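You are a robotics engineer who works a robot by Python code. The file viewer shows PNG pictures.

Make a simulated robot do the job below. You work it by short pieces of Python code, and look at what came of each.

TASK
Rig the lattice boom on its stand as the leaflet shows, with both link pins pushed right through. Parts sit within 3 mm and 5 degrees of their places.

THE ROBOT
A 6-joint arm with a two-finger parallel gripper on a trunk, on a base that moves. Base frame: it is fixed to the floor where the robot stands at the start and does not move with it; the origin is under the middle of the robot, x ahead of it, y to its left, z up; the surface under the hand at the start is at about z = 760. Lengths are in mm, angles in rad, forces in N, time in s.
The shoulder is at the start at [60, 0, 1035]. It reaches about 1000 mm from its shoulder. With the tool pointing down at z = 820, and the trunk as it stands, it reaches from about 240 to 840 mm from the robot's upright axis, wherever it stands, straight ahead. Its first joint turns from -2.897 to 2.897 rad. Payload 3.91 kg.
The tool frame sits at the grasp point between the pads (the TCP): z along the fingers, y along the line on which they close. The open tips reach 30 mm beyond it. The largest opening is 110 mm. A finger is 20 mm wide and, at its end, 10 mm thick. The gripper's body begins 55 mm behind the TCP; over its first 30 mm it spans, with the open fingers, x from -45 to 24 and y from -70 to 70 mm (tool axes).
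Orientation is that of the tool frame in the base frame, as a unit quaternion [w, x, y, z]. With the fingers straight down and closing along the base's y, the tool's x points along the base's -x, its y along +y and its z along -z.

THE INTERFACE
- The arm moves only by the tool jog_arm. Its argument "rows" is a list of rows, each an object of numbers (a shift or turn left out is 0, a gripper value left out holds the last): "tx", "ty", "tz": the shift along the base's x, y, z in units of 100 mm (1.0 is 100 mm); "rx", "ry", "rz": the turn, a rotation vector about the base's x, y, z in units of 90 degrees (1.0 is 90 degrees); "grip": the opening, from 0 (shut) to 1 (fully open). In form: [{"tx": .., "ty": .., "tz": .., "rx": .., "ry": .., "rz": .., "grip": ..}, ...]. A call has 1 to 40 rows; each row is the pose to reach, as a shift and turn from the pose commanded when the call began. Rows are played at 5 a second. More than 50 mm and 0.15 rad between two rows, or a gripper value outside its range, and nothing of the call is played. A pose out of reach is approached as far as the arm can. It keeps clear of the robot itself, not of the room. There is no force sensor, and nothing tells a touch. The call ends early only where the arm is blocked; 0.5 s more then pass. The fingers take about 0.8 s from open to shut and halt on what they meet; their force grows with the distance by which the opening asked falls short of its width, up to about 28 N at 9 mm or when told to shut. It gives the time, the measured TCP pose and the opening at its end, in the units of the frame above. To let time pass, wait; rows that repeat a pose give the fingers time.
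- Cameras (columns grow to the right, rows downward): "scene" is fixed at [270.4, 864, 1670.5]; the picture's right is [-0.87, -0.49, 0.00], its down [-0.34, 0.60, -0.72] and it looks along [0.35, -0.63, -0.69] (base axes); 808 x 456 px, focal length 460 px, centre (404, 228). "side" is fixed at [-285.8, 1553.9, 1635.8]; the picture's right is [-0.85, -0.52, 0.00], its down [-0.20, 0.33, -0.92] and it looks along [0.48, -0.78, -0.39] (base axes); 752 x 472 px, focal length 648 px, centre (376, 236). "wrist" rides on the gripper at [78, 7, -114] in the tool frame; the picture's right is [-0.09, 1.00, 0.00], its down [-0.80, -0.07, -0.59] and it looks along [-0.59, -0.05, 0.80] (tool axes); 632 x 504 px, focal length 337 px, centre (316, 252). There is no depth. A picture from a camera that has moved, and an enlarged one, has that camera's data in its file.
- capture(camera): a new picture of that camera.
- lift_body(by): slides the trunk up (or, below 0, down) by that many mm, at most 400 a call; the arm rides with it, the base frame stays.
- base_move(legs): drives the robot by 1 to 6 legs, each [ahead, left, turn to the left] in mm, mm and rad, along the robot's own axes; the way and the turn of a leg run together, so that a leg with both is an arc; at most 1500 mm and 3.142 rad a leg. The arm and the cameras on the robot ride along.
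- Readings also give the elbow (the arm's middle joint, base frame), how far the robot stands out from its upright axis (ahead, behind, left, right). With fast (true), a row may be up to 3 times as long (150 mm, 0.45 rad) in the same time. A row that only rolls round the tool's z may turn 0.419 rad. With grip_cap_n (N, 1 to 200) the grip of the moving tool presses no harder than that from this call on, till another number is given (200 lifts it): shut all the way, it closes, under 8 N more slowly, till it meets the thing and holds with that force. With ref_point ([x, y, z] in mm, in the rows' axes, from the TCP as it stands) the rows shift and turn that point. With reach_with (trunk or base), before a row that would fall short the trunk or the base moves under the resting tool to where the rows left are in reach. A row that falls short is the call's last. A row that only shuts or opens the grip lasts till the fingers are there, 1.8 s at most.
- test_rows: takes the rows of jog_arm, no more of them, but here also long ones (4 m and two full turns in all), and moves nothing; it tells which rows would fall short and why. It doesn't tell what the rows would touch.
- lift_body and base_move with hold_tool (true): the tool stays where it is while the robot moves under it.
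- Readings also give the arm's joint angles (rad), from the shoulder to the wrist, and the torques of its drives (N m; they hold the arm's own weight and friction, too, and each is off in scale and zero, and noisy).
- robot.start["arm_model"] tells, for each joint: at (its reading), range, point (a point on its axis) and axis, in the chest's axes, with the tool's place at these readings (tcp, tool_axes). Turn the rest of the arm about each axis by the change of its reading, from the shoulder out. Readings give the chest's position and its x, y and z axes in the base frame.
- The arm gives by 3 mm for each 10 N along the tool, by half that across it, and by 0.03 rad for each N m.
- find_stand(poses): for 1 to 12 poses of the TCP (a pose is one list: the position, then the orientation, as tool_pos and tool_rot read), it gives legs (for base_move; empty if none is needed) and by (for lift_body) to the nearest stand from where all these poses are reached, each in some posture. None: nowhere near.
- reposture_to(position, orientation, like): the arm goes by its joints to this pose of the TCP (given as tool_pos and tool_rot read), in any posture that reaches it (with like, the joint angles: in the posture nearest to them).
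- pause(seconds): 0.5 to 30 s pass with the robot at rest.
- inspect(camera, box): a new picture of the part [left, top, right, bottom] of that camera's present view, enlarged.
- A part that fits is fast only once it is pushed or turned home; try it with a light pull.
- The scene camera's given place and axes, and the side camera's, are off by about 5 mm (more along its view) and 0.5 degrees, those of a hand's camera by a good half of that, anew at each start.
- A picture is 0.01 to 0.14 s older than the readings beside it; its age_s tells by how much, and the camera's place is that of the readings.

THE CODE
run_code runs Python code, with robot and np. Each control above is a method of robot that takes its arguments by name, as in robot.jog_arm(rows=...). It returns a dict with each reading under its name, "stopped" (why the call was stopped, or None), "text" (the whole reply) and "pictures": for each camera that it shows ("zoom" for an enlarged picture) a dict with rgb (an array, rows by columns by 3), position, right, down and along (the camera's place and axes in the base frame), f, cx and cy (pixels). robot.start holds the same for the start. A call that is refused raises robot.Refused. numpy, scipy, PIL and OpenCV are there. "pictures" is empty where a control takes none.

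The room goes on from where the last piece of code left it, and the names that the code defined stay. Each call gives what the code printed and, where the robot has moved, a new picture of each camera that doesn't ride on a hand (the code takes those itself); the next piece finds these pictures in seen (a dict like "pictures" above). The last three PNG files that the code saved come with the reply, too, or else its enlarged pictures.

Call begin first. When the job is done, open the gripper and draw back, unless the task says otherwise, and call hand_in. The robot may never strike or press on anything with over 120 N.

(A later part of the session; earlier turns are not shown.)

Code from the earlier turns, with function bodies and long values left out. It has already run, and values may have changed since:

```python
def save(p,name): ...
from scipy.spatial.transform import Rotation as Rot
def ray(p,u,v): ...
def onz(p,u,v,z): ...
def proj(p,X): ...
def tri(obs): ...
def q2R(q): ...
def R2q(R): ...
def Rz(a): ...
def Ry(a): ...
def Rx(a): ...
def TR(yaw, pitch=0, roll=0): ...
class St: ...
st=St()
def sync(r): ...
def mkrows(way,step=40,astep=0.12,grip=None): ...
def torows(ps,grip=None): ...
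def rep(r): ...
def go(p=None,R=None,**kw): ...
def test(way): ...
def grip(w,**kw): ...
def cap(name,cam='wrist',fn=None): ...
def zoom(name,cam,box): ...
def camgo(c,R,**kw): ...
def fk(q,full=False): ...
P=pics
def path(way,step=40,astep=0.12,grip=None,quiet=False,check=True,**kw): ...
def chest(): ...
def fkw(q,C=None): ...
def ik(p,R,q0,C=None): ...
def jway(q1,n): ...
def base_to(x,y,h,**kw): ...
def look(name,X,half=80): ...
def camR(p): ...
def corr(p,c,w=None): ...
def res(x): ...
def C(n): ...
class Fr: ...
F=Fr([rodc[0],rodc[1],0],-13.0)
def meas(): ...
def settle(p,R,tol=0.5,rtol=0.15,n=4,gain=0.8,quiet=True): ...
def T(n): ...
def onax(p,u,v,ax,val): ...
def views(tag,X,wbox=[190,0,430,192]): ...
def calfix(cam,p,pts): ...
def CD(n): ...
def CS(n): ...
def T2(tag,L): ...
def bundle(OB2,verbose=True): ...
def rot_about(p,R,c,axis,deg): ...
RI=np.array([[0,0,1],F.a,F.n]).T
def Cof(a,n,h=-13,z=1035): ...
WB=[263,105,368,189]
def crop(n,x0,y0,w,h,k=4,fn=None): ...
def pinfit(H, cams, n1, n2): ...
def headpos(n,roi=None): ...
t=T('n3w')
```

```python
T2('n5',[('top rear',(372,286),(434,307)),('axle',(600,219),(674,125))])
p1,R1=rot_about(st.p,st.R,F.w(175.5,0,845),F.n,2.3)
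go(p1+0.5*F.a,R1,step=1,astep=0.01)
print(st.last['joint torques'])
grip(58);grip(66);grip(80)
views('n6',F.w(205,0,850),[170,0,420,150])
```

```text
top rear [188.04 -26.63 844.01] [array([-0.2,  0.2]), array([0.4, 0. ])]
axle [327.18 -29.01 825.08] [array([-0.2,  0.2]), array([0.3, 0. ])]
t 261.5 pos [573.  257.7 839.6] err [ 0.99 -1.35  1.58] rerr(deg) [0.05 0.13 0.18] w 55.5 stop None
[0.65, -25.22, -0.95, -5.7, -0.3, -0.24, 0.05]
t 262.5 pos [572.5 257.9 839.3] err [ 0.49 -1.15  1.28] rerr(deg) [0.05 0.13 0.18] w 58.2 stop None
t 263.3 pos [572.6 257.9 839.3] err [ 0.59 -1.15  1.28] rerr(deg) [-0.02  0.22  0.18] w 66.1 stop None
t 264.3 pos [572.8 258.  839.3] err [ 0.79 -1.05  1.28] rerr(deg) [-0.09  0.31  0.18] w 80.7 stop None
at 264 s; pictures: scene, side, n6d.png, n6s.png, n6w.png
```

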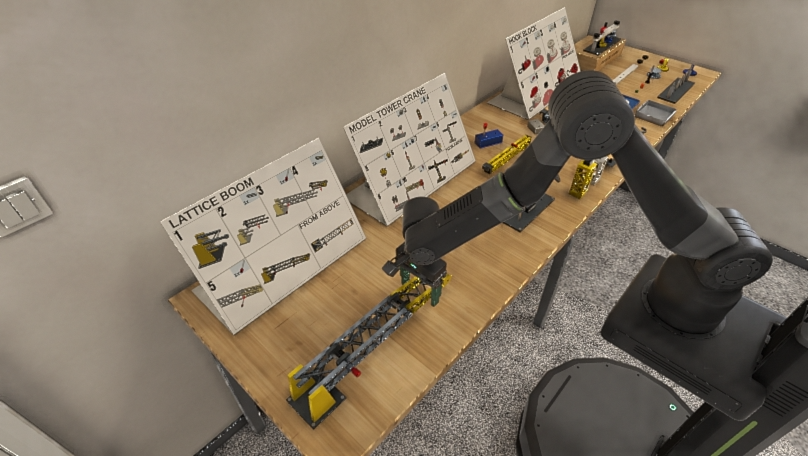

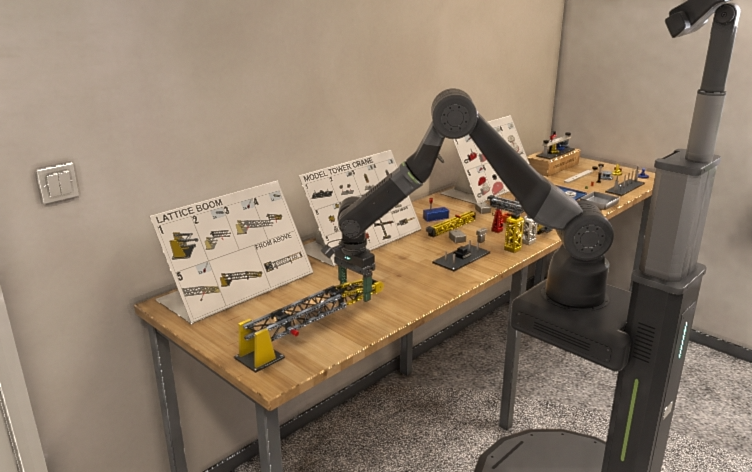

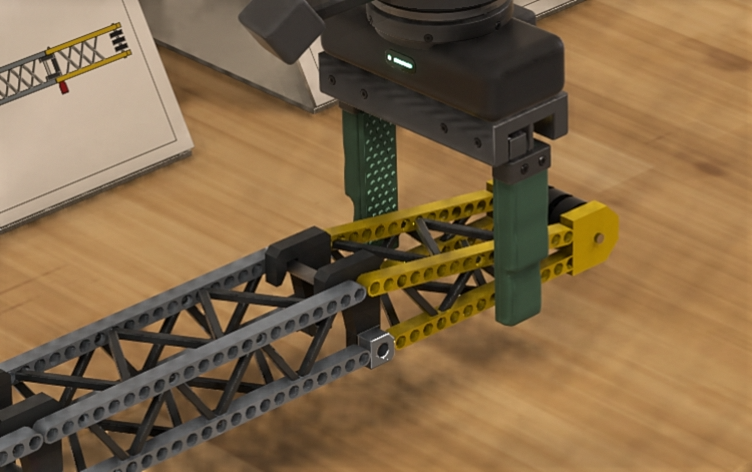

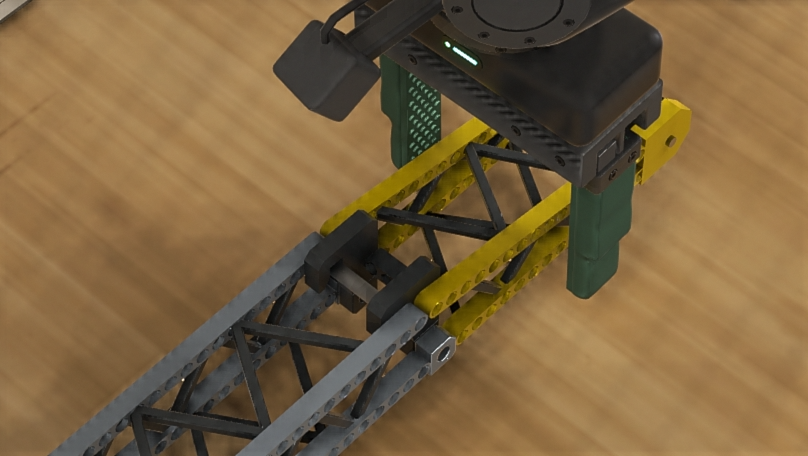

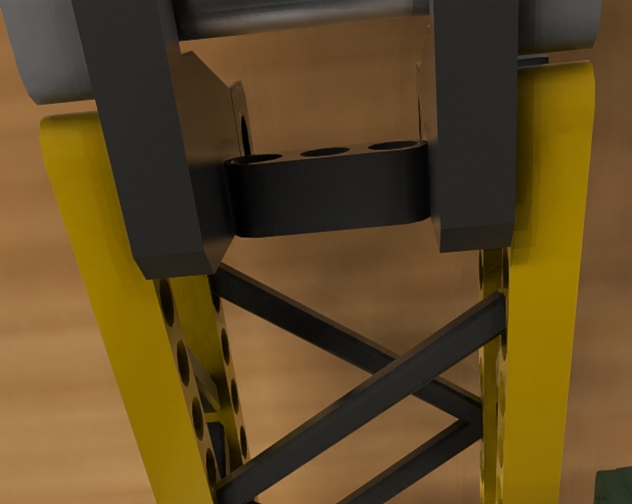

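```python
go(st.p+[0,0,70],step=12)
go(F.w(500,-20,1080),TR(-40,0),grip=34/110)
b=F.w(950,-480,0)
r=base_to(b[0],b[1],-0.227)
RP=TR(-68,0)
pin2=np.array([711.3,-456.8,0])
go(F.w(940,200,1000),RP,step=30)
go(pin2+[0,0,930],RP,step=20)
go(pin2+[0,0,885],RP,step=10)
cap('r1')
zoom('r1z','wrist',[230,110,410,253])
```

```text
t 265.9 pos [573.7 259.1 908.8] err [1.69 0.05 0.78] rerr(deg) [-0.11  0.15  0.09] w 80.7 stop None
t 268.9 pos [ 497.2   24.2 1080.4] err [-1.49 -1.28  0.4 ] rerr(deg) [ 0.04  0.11 -0.24] w 34.2 stop None
t: 271.4
tool_pos: [458.4, -339.0, 1079.9]
tool_rot: [-0.001, 0.344, 0.939, 0.001]
gripper_width: 34.2
joint angles: [-0.33, 0.405, 0.0, 1.496, 0.003, 1.241, 0.806]
joint torques: [0.54, -16.26, -1.22, -7.9, -0.77, -0.01, 0.11]
elbow: [126.1, -309.4, 1447.1]
trunk travel left (down, up): [-450.0, 90.0]
robot x, y, heading: [-52.0, -309.4, -0.229]
stands out: [553.0, 280.0, 280.0, 280.0]
chest position: [-52.8, -308.2, 1034.5]
chest axes: [[0.975, -0.222, -0.0008], [0.222, 0.975, -0.0009], [0.0009, 0.0007, 1.0]]
t 273.3 pos [ 612.5 -454.1 1002.7] err [-1.57 -1.37  2.7 ] rerr(deg) [-0.03  0.16  0.02] w 34.2 stop None
t 275.0 pos [ 710.2 -456.5  931.6] err [-1.1  0.3  1.6] rerr(deg) [0.03 0.25 0.02] w 34.2 stop None
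t 276.5 pos [ 711.2 -455.6  885.1] err [-0.1  1.2  0.1] rerr(deg) [-0.1   0.06  0.02] w 34.2 stop None
at 276 s; pictures: scene, side, r1.png, r1z.png
```

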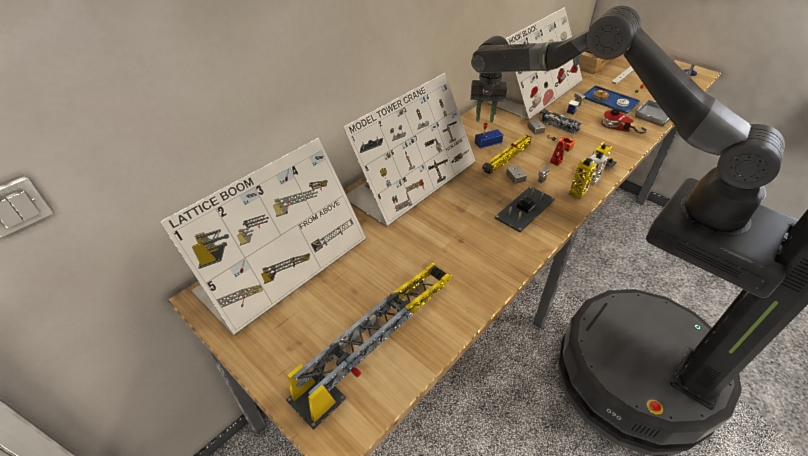

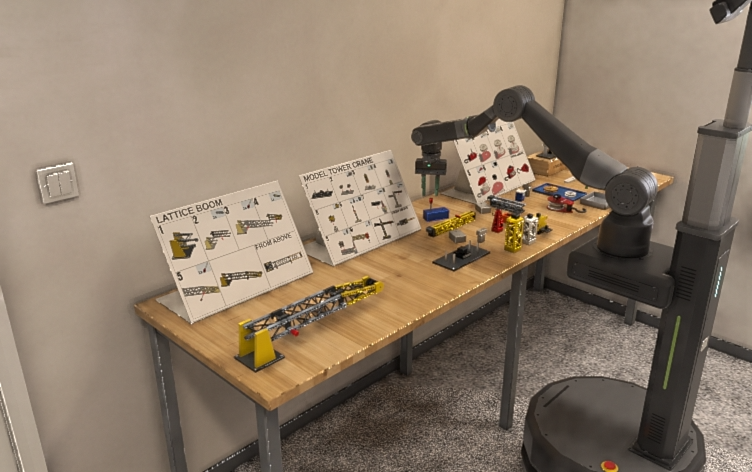

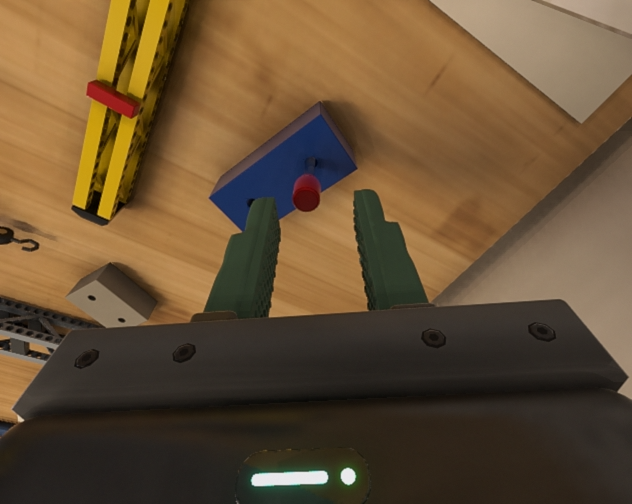

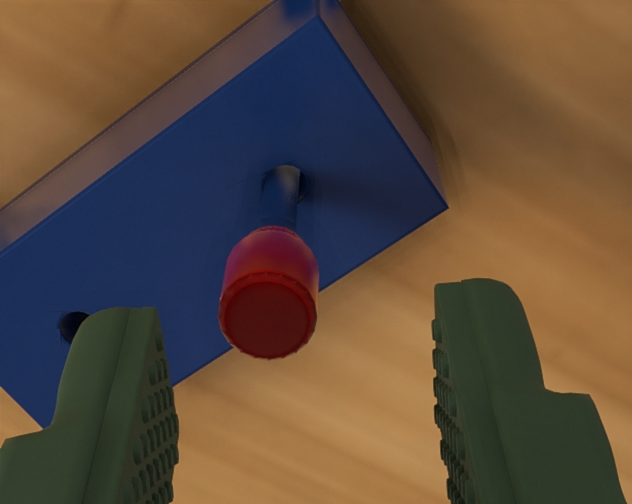

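```python
t=T('r1z')
top=onax(t,268,317,2,885-842.3);hole=onax(t,284,186,2,885-793.4);print(top,hole)
print(onax(t,219,317,2,44.3)-onax(t,317,315,2,44.3))
d=st.R@np.array([(top[0]*2+hole[0])/3,hole[1]*0.7+top[1]*0.3,0]);print(d)
go(st.p+d*0.8+[0,0,-20],step=6)
zoom('r2z','wrist',[230,130,410,273])
```

```text
[-0.78 -4.79 42.7 ] [-0.93 -2.75 91.6 ]
[  0.98 -14.04   0.  ]
[-2.81 -2.03 -0.  ]
t 277.8 pos [ 707.5 -459.2  865.8] err [-1.55 -0.78  0.8 ] rerr(deg) [-0.1   0.06  0.02] w 34.2 stop None
at 278 s; pictures: scene, side, r2z.png
```

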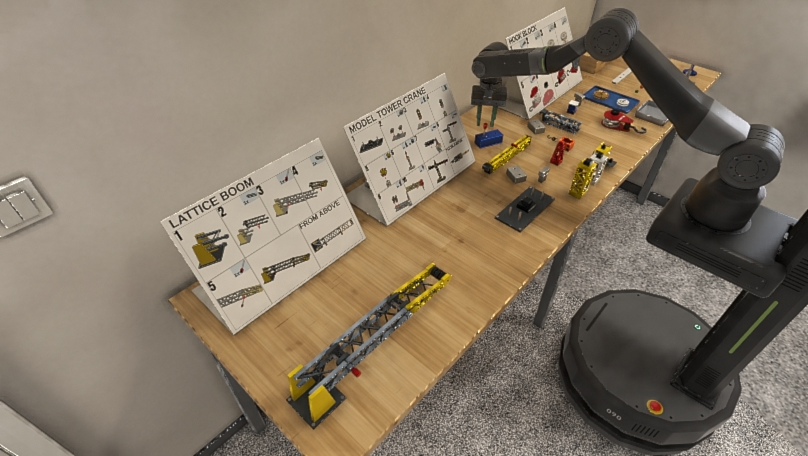

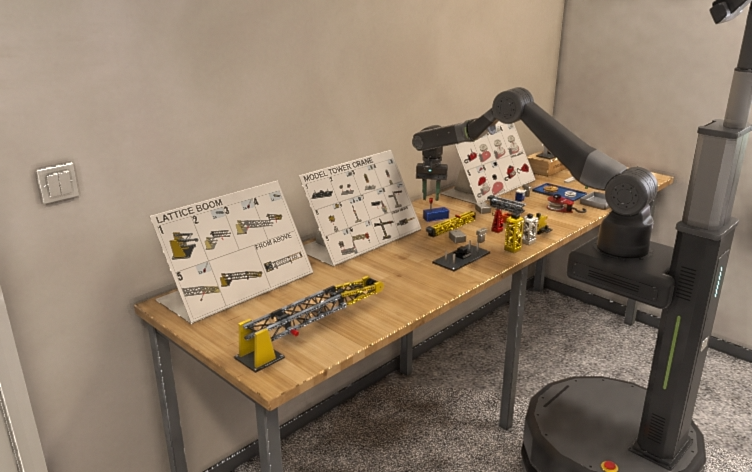

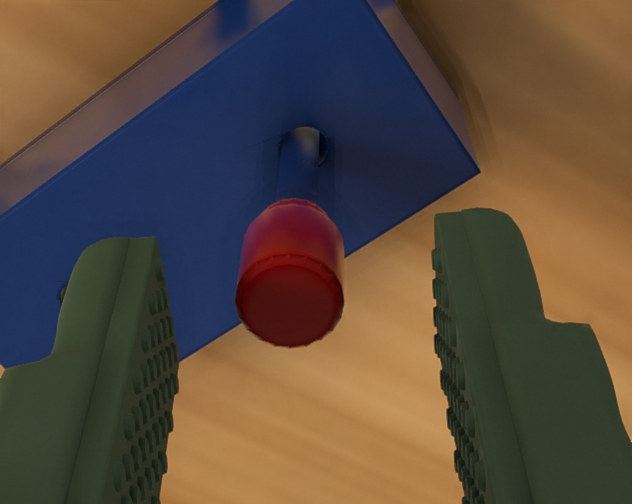

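```python
t=T('r2z')
top=onax(t,290,302,2,865-842.2);hole=onax(t,303,147,2,865-793.4);print(top,hole)
go(st.p+[0,0,-10.8]+st.R@np.array([top[0],hole[1]*0.7+top[1]*0.3,0])*0.7,step=4)
grip(20);grip(0)
zoom('r3z','wrist',[230,130,410,273])
go(st.p+[0,0,15],step=3)
go(st.p+[0,0,45],step=6)
zoom('r4z','wrist',[230,90,410,273])
```

```text
[ 1.49 -1.42 22.8 ] [ 1.47  0.64 71.6 ]
t 278.9 pos [ 708.3 -456.5  854.9] err [-0.38  0.95  0.7 ] rerr(deg) [-0.03  0.16  0.02] w 34.2 stop None
t 279.6 pos [ 708.  -456.6  855.1] err [-0.68  0.85  0.9 ] rerr(deg) [0.03 0.25 0.02] w 20.1 stop None
t 280.6 pos [ 707.7 -456.6  856. ] err [-0.98  0.85  1.8 ] rerr(deg) [0.03 0.25 0.02] w 12.9 stop None
t 281.9 pos [ 708.6 -457.1  871.3] err [-0.08  0.35  2.1 ] rerr(deg) [-0.13  0.22  0.02] w 12.9 stop None
t 284.0 pos [ 708.6 -458.9  914.8] err [-0.08 -1.45  0.6 ] rerr(deg) [-0.03  0.16  0.02] w 12.9 stop None
at 284 s; pictures: scene, side, r3z.png, r4z.png
```

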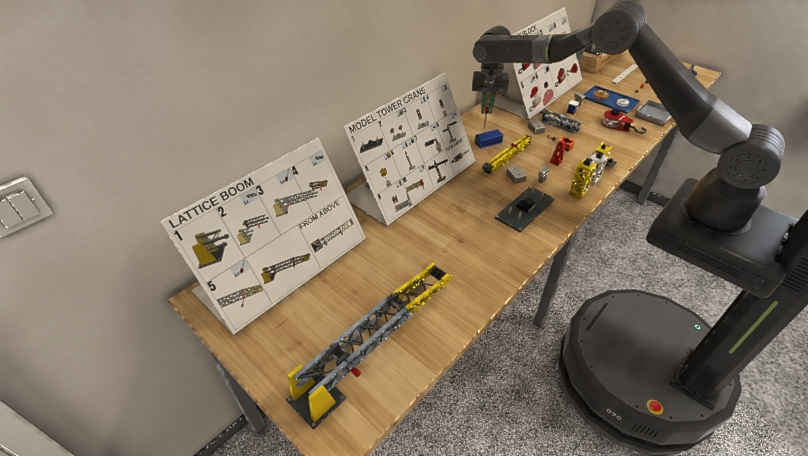

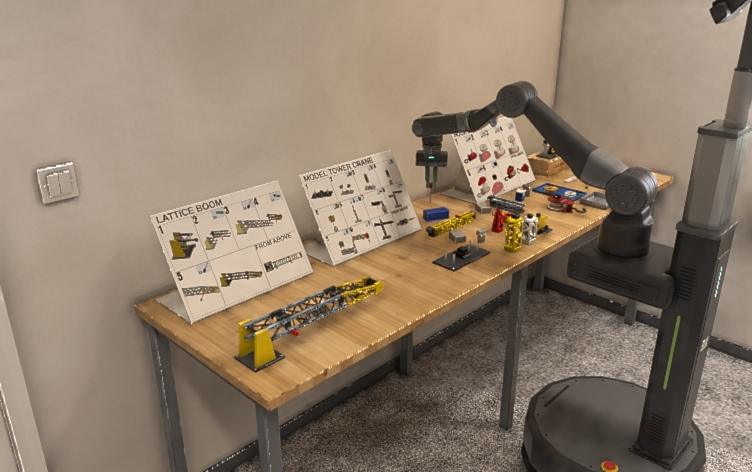

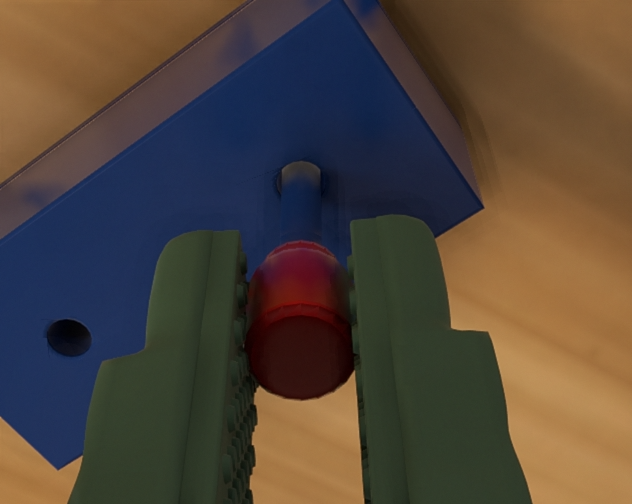

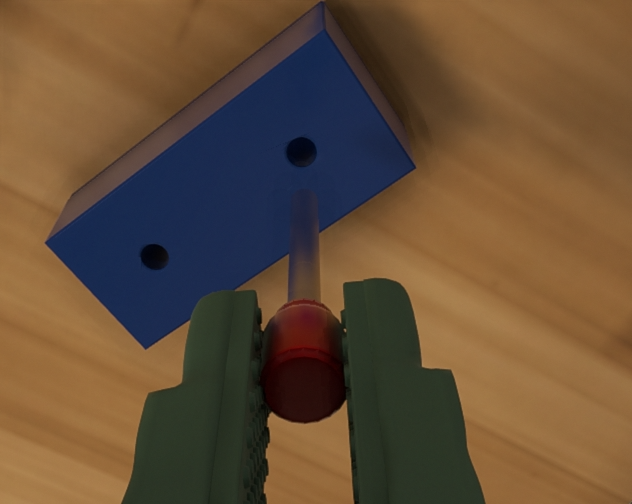

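```python
go(F.w(940,200,1020),TR(-45,0),step=30)
go(F.w(950,-40,1080),TR(-13,0),step=30)
b=F.w(556,-560,0)
r=base_to(b[0],b[1],-0.227)
q1,e=ik(F.w(236,-160,980),RI,[-0.9,1.0,0,1.8,-2.19,1.6,0.07]);print(q1,e)
w=jway(q1,30);print(min(p[2] for p,R in w))
path(w[:15]);path(w[15:])
go(F.w(192,-160,860),RI,step=20)
RI2=Rot.from_rotvec(np.radians(0.6)*F.a).as_matrix()@RI
go(F.w(193,-150,813),RI2,step=10)
go(F.w(193,-137,811),RI2,step=3)
views('j2',F.w(192,-55,818),WB)
```

```text
t 285.4 pos [ 613.5 -453.2 1021.2] err [-0.57 -0.47  1.2 ] rerr(deg) [ 0.02 -0.26 -0.18] w 12.9 stop None
t 287.7 pos [ 375.7 -408.  1080.7] err [-2.27  0.49  0.7 ] rerr(deg) [-0.25 -0.2  -0.1 ] w 12.9 stop None
t: 290.3
tool_pos: [388.6, -9.9, 1080.5]
tool_rot: [0.002, 0.121, 0.993, -0.001]
gripper_width: 12.9
joint angles: [-0.168, 0.251, 0.0, 1.693, -0.003, 1.196, 0.175]
joint torques: [-0.29, -11.83, -1.22, -7.86, -0.71, -0.03, -0.01]
elbow: [74.9, 75.0, 1463.9]
trunk travel left (down, up): [-450.0, 90.0]
robot x, y, heading: [-39.8, 96.1, -0.237]
stands out: [487.0, 280.0, 280.0, 280.0]
chest position: [-42.1, 94.7, 1035.7]
chest axes: [[0.9723, -0.2338, -0.0005], [0.2338, 0.9723, 0.0002], [0.0005, -0.0004, 1.0]]
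[-1.08  0.91  0.    2.15 -2.07  1.53 -0.07] 1.1680494156519114e-10
980.0000000029422
t 293.8 pos [ 425.1   26.3 1043.7] err [-0.1   0.27  2.22] rerr(deg) [-0.14  0.01  0.27] w 12.9 stop None
t 298.0 pos [422.3 315.6 981.3] err [0.64 1.39 1.3 ] rerr(deg) [ 0.16 -0.02 -0.16] w 12.9 stop None
t 299.8 pos [431.4 356.9 859.1] err [-0.16 -0.18 -0.9 ] rerr(deg) [-0.09 -0.07  0.09] w 12.9 stop None
t 301.3 pos [440.8 353.7 812.5] err [-0.28 -0.16 -0.5 ] rerr(deg) [-0.12 -0.2   0.18] w 12.9 stop None
t 302.5 pos [454.4 352.5 810.5] err [ 0.65  1.57 -0.5 ] rerr(deg) [-0.11 -0.12  0.17] w 12.9 stop None
at 303 s; pictures: scene, side, j2d.png, j2s.png, j2w.png
```

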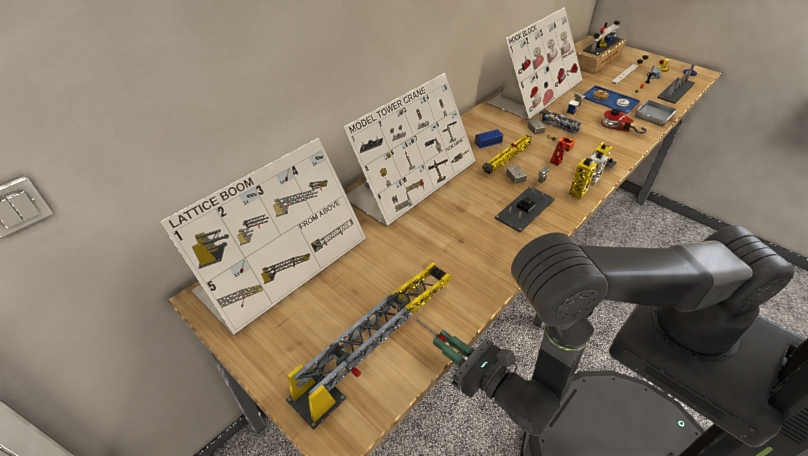

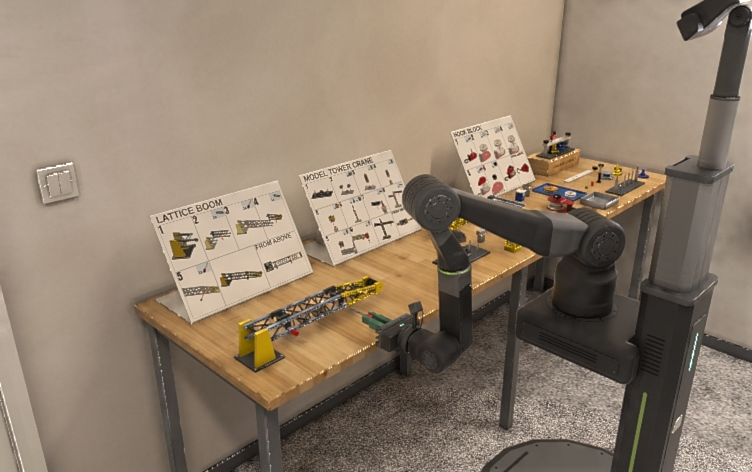

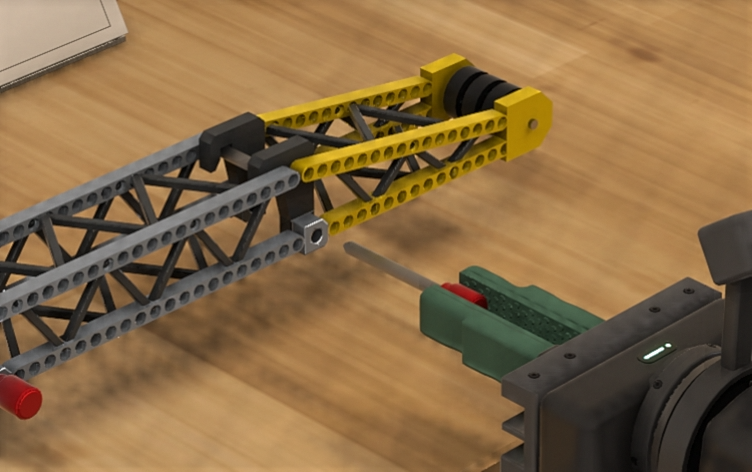

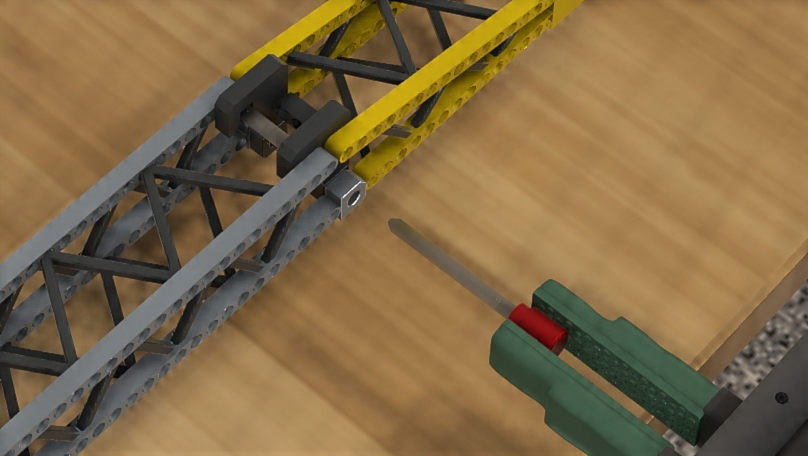

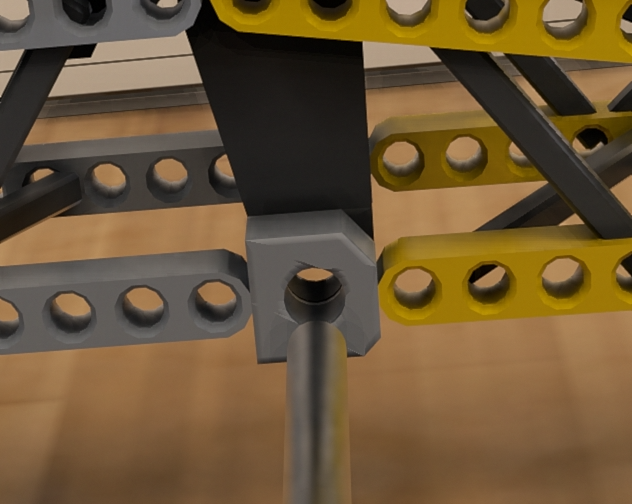

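```python
fd=crop('j2d',290,190,220,140);fs=crop('j2s',320,150,270,240)
```

```text
at 303 s; pictures: c_j2d.png, c_j2s.png
```

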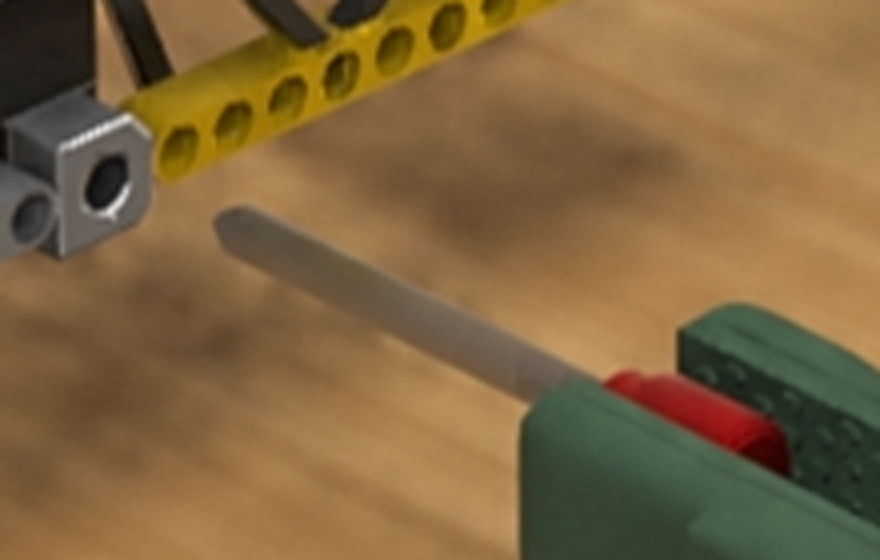

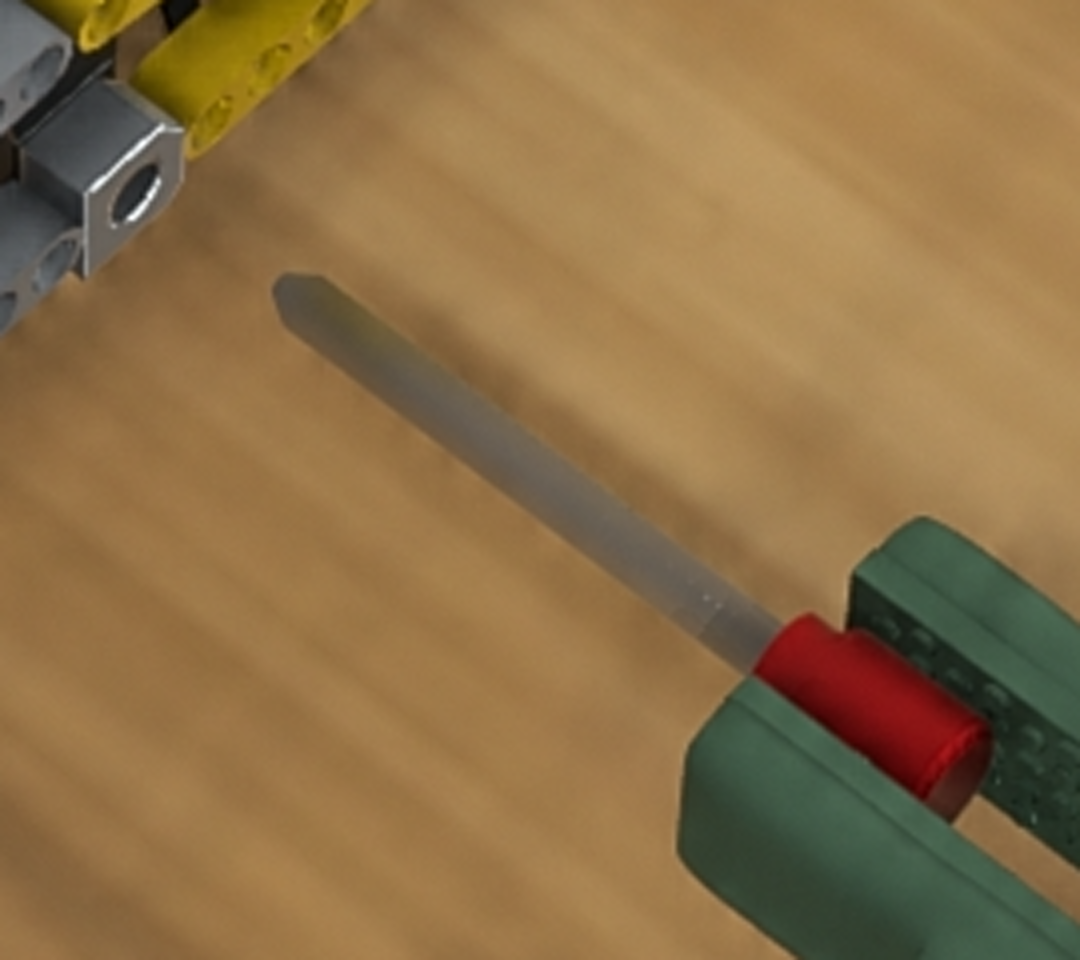

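```python
H2=(192,-28,812.5)
cams=[(CD('j2d'),fd(107,185),[fd(240,230),fd(540,376)],1),(CS('j2s'),fs(136,196),[fs(308,303),fs(765,648)],1),(C('j2w'),(315,293),[(317,340),(317,500)],0.5)]
x=pinfit(H2,cams,-45,-105)
x=pinfit(H2,cams[:2],-45,-105)
t=T('j2w');print('hole in tool',onax(t,315,293,2,108.5),'shoulder top',onax(t,317,321,2,86.5))
```

```text
offset at -45 [0.36 2.36] at -105 [0.14 2.54] res [ 0.38  0.47 -0.61 -0.51  0.09  0.17]
offset at -45 [1.   1.63] at -105 [0.73 1.78] res [-0. -0. -0.  0.]
hole in tool [ -1.79   0.03 108.5 ] shoulder top [ 3.41  0.56 86.5 ]
at 303 s; pictures: none, as the robot has not moved
```

```python
go(st.p+np.array([0,0,-2.1])-0.4*F.a+13*F.n,step=2)
views('j3',F.w(192,-55,818),WB)
fd=crop('j3d',290,190,220,140);fs=crop('j3s',320,150,270,240);save(P['j3w'],'c_w.png')
```

```text
t 304.2 pos [465.4 347.9 809.9] err [-1.1 -0.5  1. ] rerr(deg) [-0.11 -0.12  0.17] w 12.9 stop None
at 304 s; pictures: scene, side, c_j3d.png, c_j3s.png, c_w.png
```

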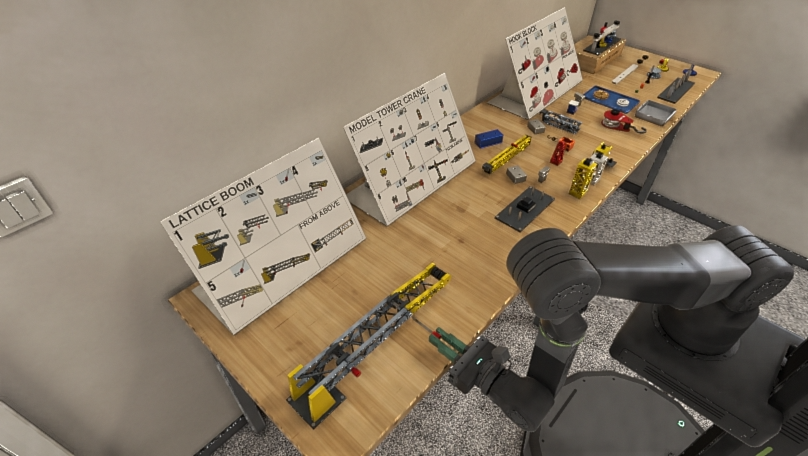

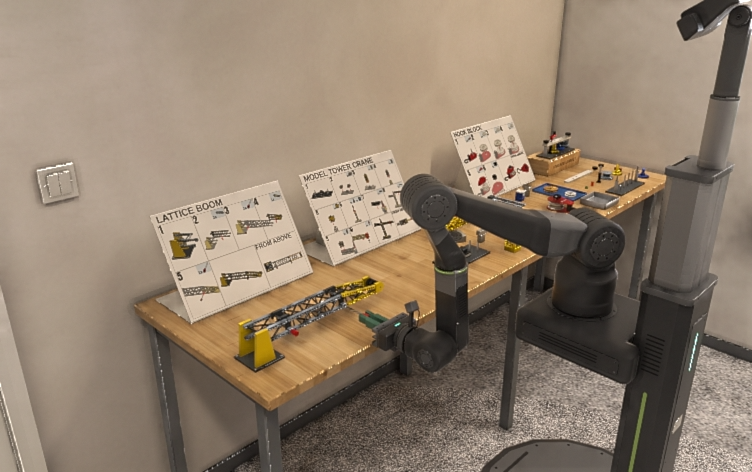

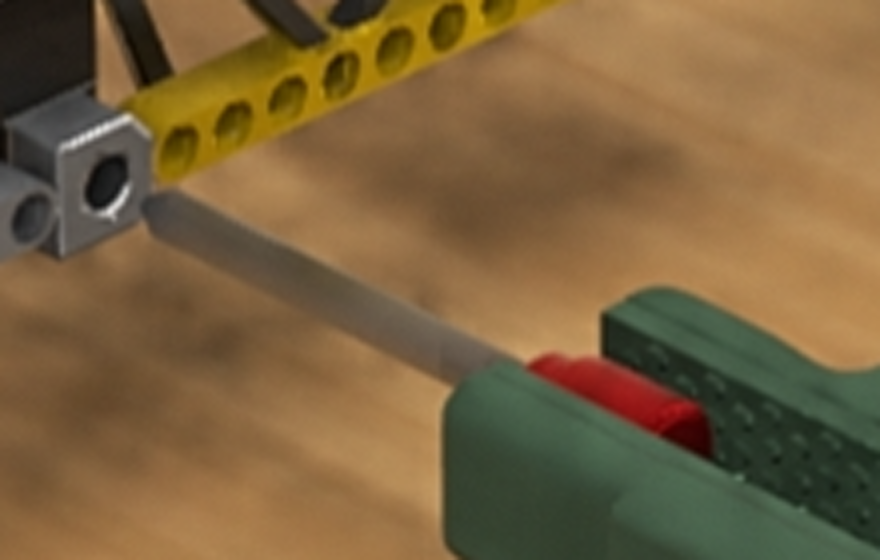

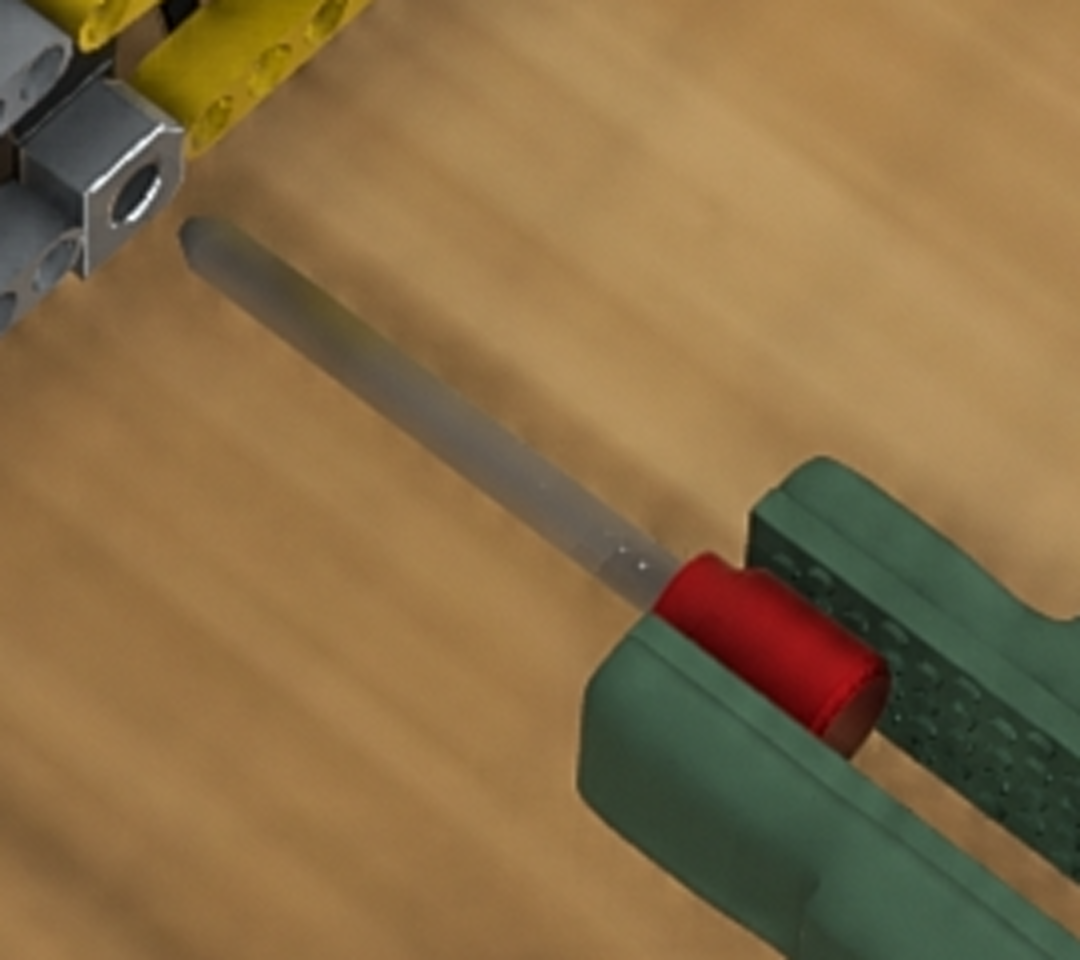

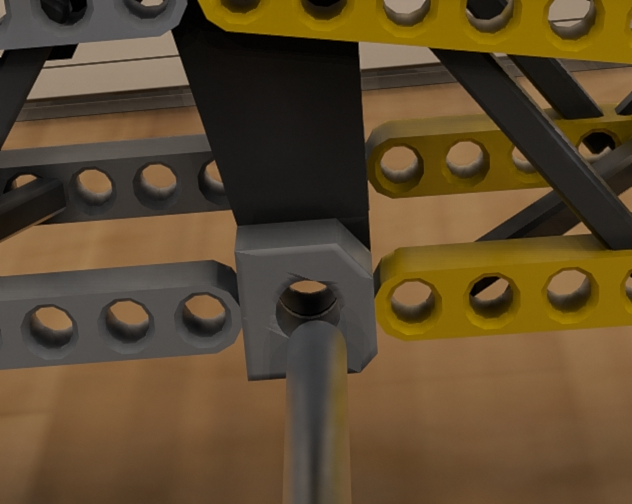

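```python
cams=[(CD('j3d'),fd(107,185),[fd(167,214),fd(465,361)],1),(CS('j3s'),fs(136,196),[fs(213,246),fs(665,585)],1),(C('j3w'),(309,305),[(317,340),(317,500)],0.5)]
x=pinfit(H2,cams,-35,-92)
t=T('j3w');print('hole in tool',onax(t,309,305,2,97.5))
go(st.p+np.array([0,0,-x[1]*0.7])-x[0]*F.a+5*F.n,step=1.5)
views('j4',F.w(192,-55,818),WB)
fd=crop('j4d',290,190,220,140);fs=crop('j4s',320,150,270,240);save(P['j4w'],'c_w.png')
```

```text
offset at -35 [ 0.82 -0.55] at -92 [ 1.08 -0.98] res [ 0.17  0.3  -0.29 -0.33  0.03  0.11]
hole in tool [ 1.01 -0.42 97.5 ]
t 305.4 pos [472.3 346.7 808.8] err [ 0.74 -1.37 -0.48] rerr(deg) [-0.2  -0.19  0.26] w 12.9 stop None
at 305 s; pictures: scene, side, c_j4d.png, c_j4s.png, c_w.png
```

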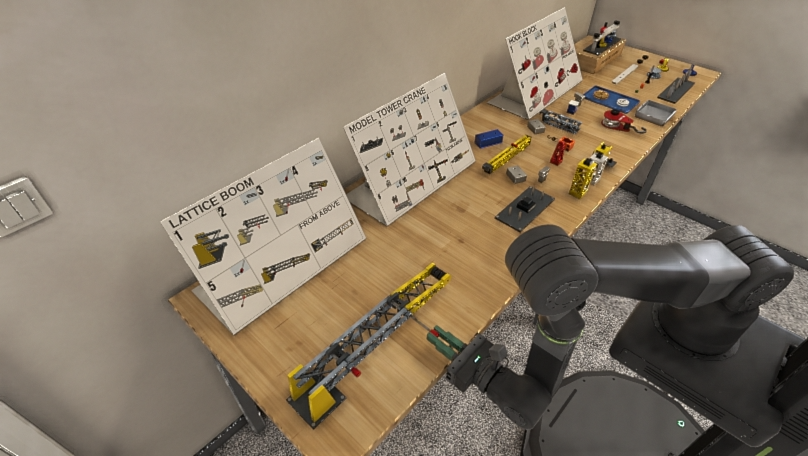

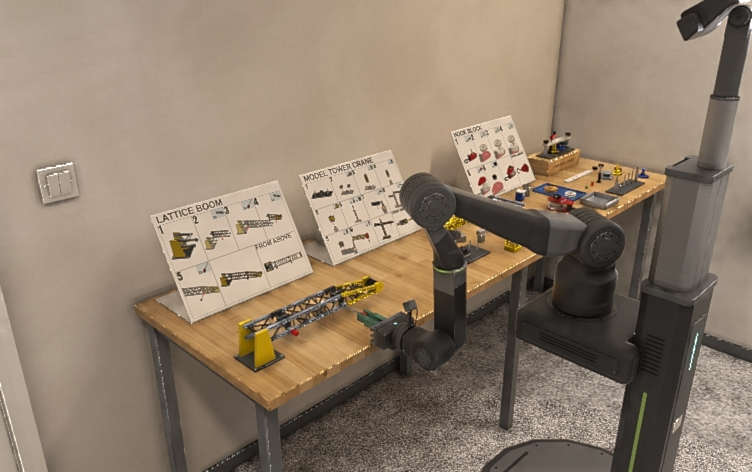

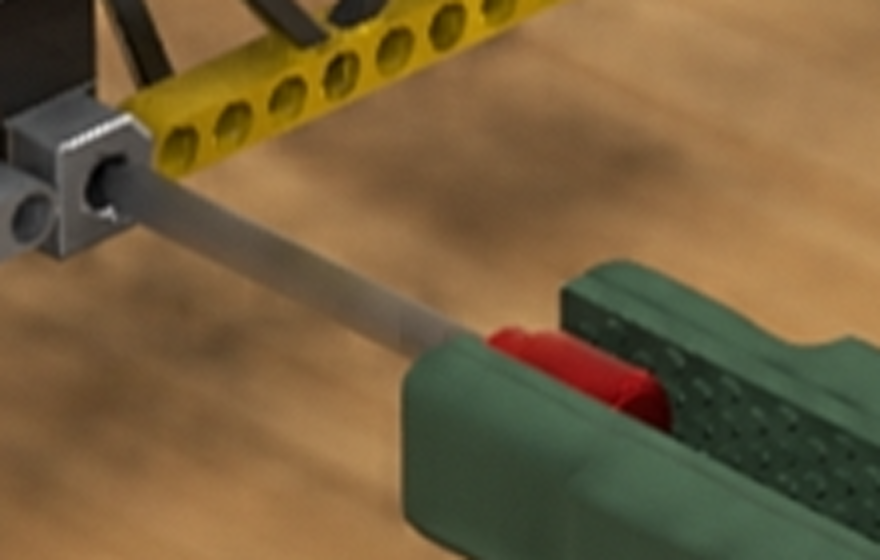

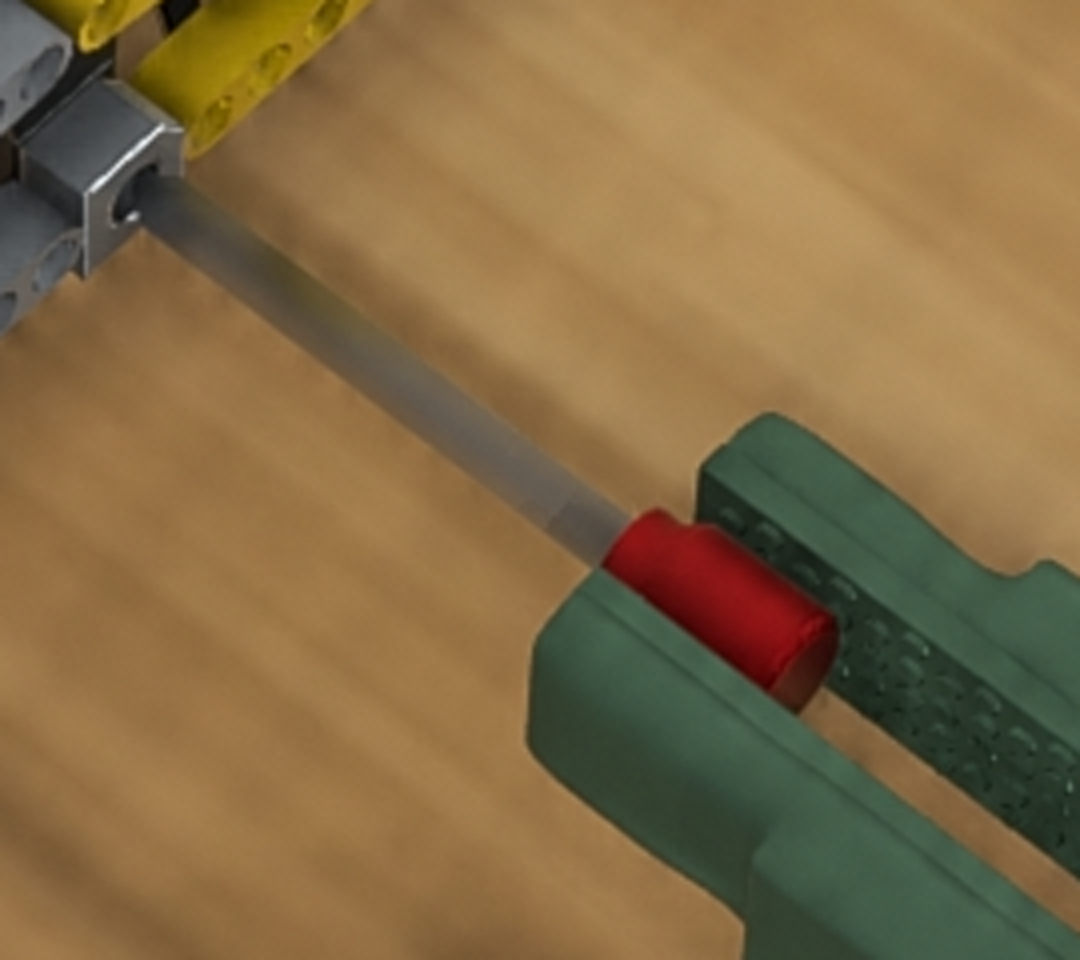

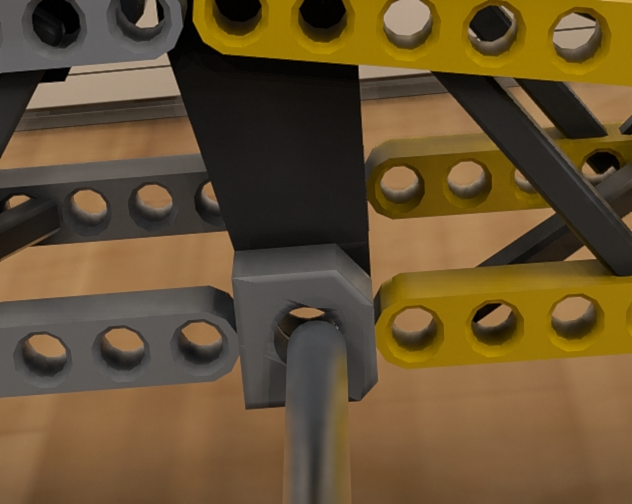

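```python
print(st.last['joint torques'])
go(st.p-1.0*F.a,step=1)
zoom('j4b','wrist',WB)
go(st.p+12*F.n,step=1.5)
print(st.last['joint torques'])
views('j5',F.w(192,-55,818),[250,110,385,217])
```

```text
[1.29, -24.54, -0.55, 0.81, 0.15, 1.0, -0.04]
t 305.9 pos [470.6 348.3 810.3] err [-1.18 -0.74  1.02] rerr(deg) [-0.11 -0.12  0.17] w 12.9 stop None
t 308.1 pos [483.9 345.2 809.2] err [ 0.42 -1.15 -0.08] rerr(deg) [-0.21 -0.27  0.25] w 12.9 stop None
[0.64, -24.88, -0.82, 1.09, 0.39, 0.95, -0.05]
at 308 s; pictures: scene, side, j5d.png, j5s.png, j5w.png
```

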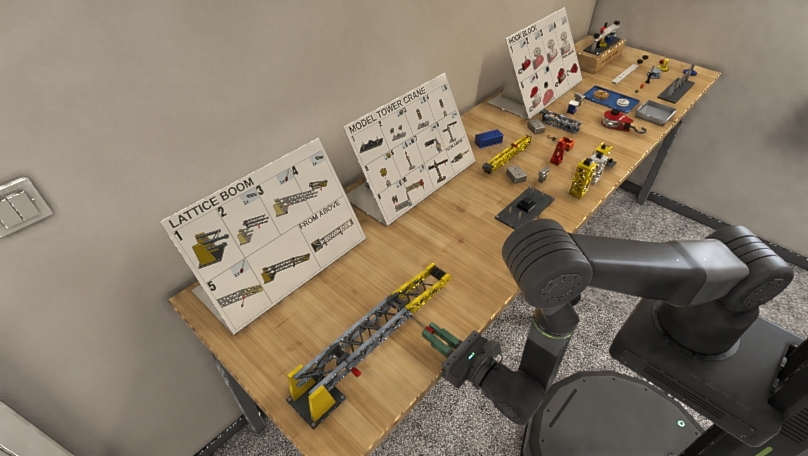

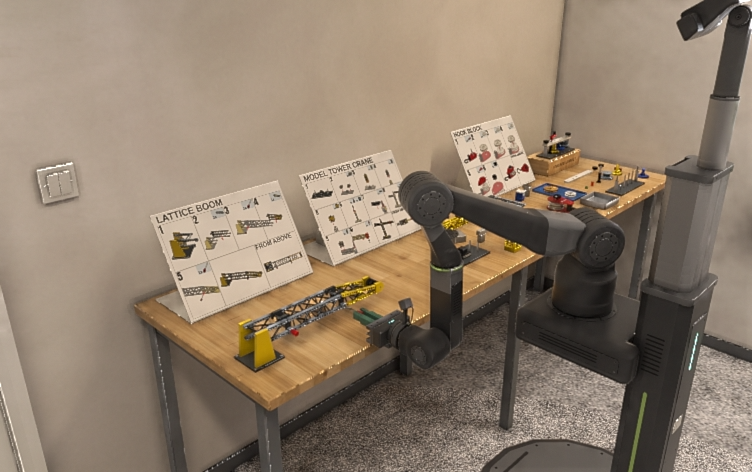

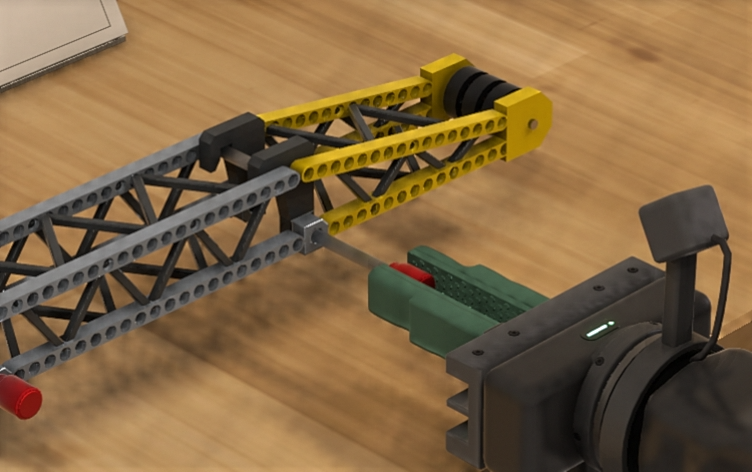

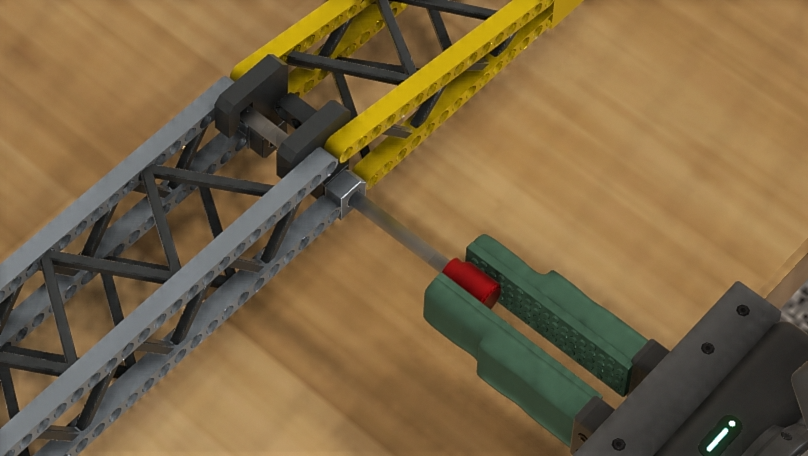

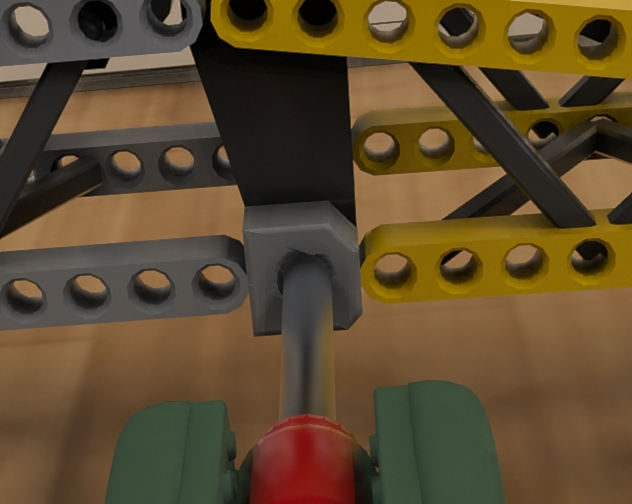

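```python
for d,s_ in ((12,2),(12,2),(5,1.5),(5,1.5),(5,1.5)):
    r=go(st.p+d*F.n,step=s_)
    tq=st.last['joint torques'];print(tq)
    if tq[3]<-2.5 or (np.array(r['tool_pos'])-st.p)@F.n<-2.5: print('resistance');break
views('j6',F.w(192,-55,818),[250,130,385,237])
```

```text
t 309.6 pos [494.8 342.8 810. ] err [-0.37 -0.85  0.72] rerr(deg) [-0.2  -0.19  0.1 ] w 12.9 stop None
[0.74, -25.17, -0.92, 0.22, -0.06, 1.16, -0.09]
t 311.1 pos [506.1 341.2 809.4] err [-0.76  0.25  0.12] rerr(deg) [-0.19 -0.11  0.25] w 12.9 stop None
[0.64, -25.84, -1.05, -0.08, -0.02, 1.02, -0.07]
t 312.1 pos [511.6 339.2 809.3] err [-0.13 -0.62  0.02] rerr(deg) [-0.11 -0.12  0.01] w 12.9 stop None
[0.55, -25.07, -1.12, -1.26, -0.17, 0.96, -0.08]
t 313.2 pos [518.1 338.  810.2] err [ 1.5  -0.7   0.92] rerr(deg) [-0.11 -0.12  0.01] w 12.9 stop None
[0.15, -25.39, -1.13, -1.48, -0.44, 0.87, -0.13]
t 314.3 pos [521.9 337.8 809. ] err [ 0.42  0.23 -0.28] rerr(deg) [-0.11 -0.12  0.01] w 12.9 stop None
[-0.06, -25.9, -1.31, -1.25, -0.58, 0.78, -0.12]
at 314 s; pictures: scene, side, j6d.png, j6s.png, j6w.png
```

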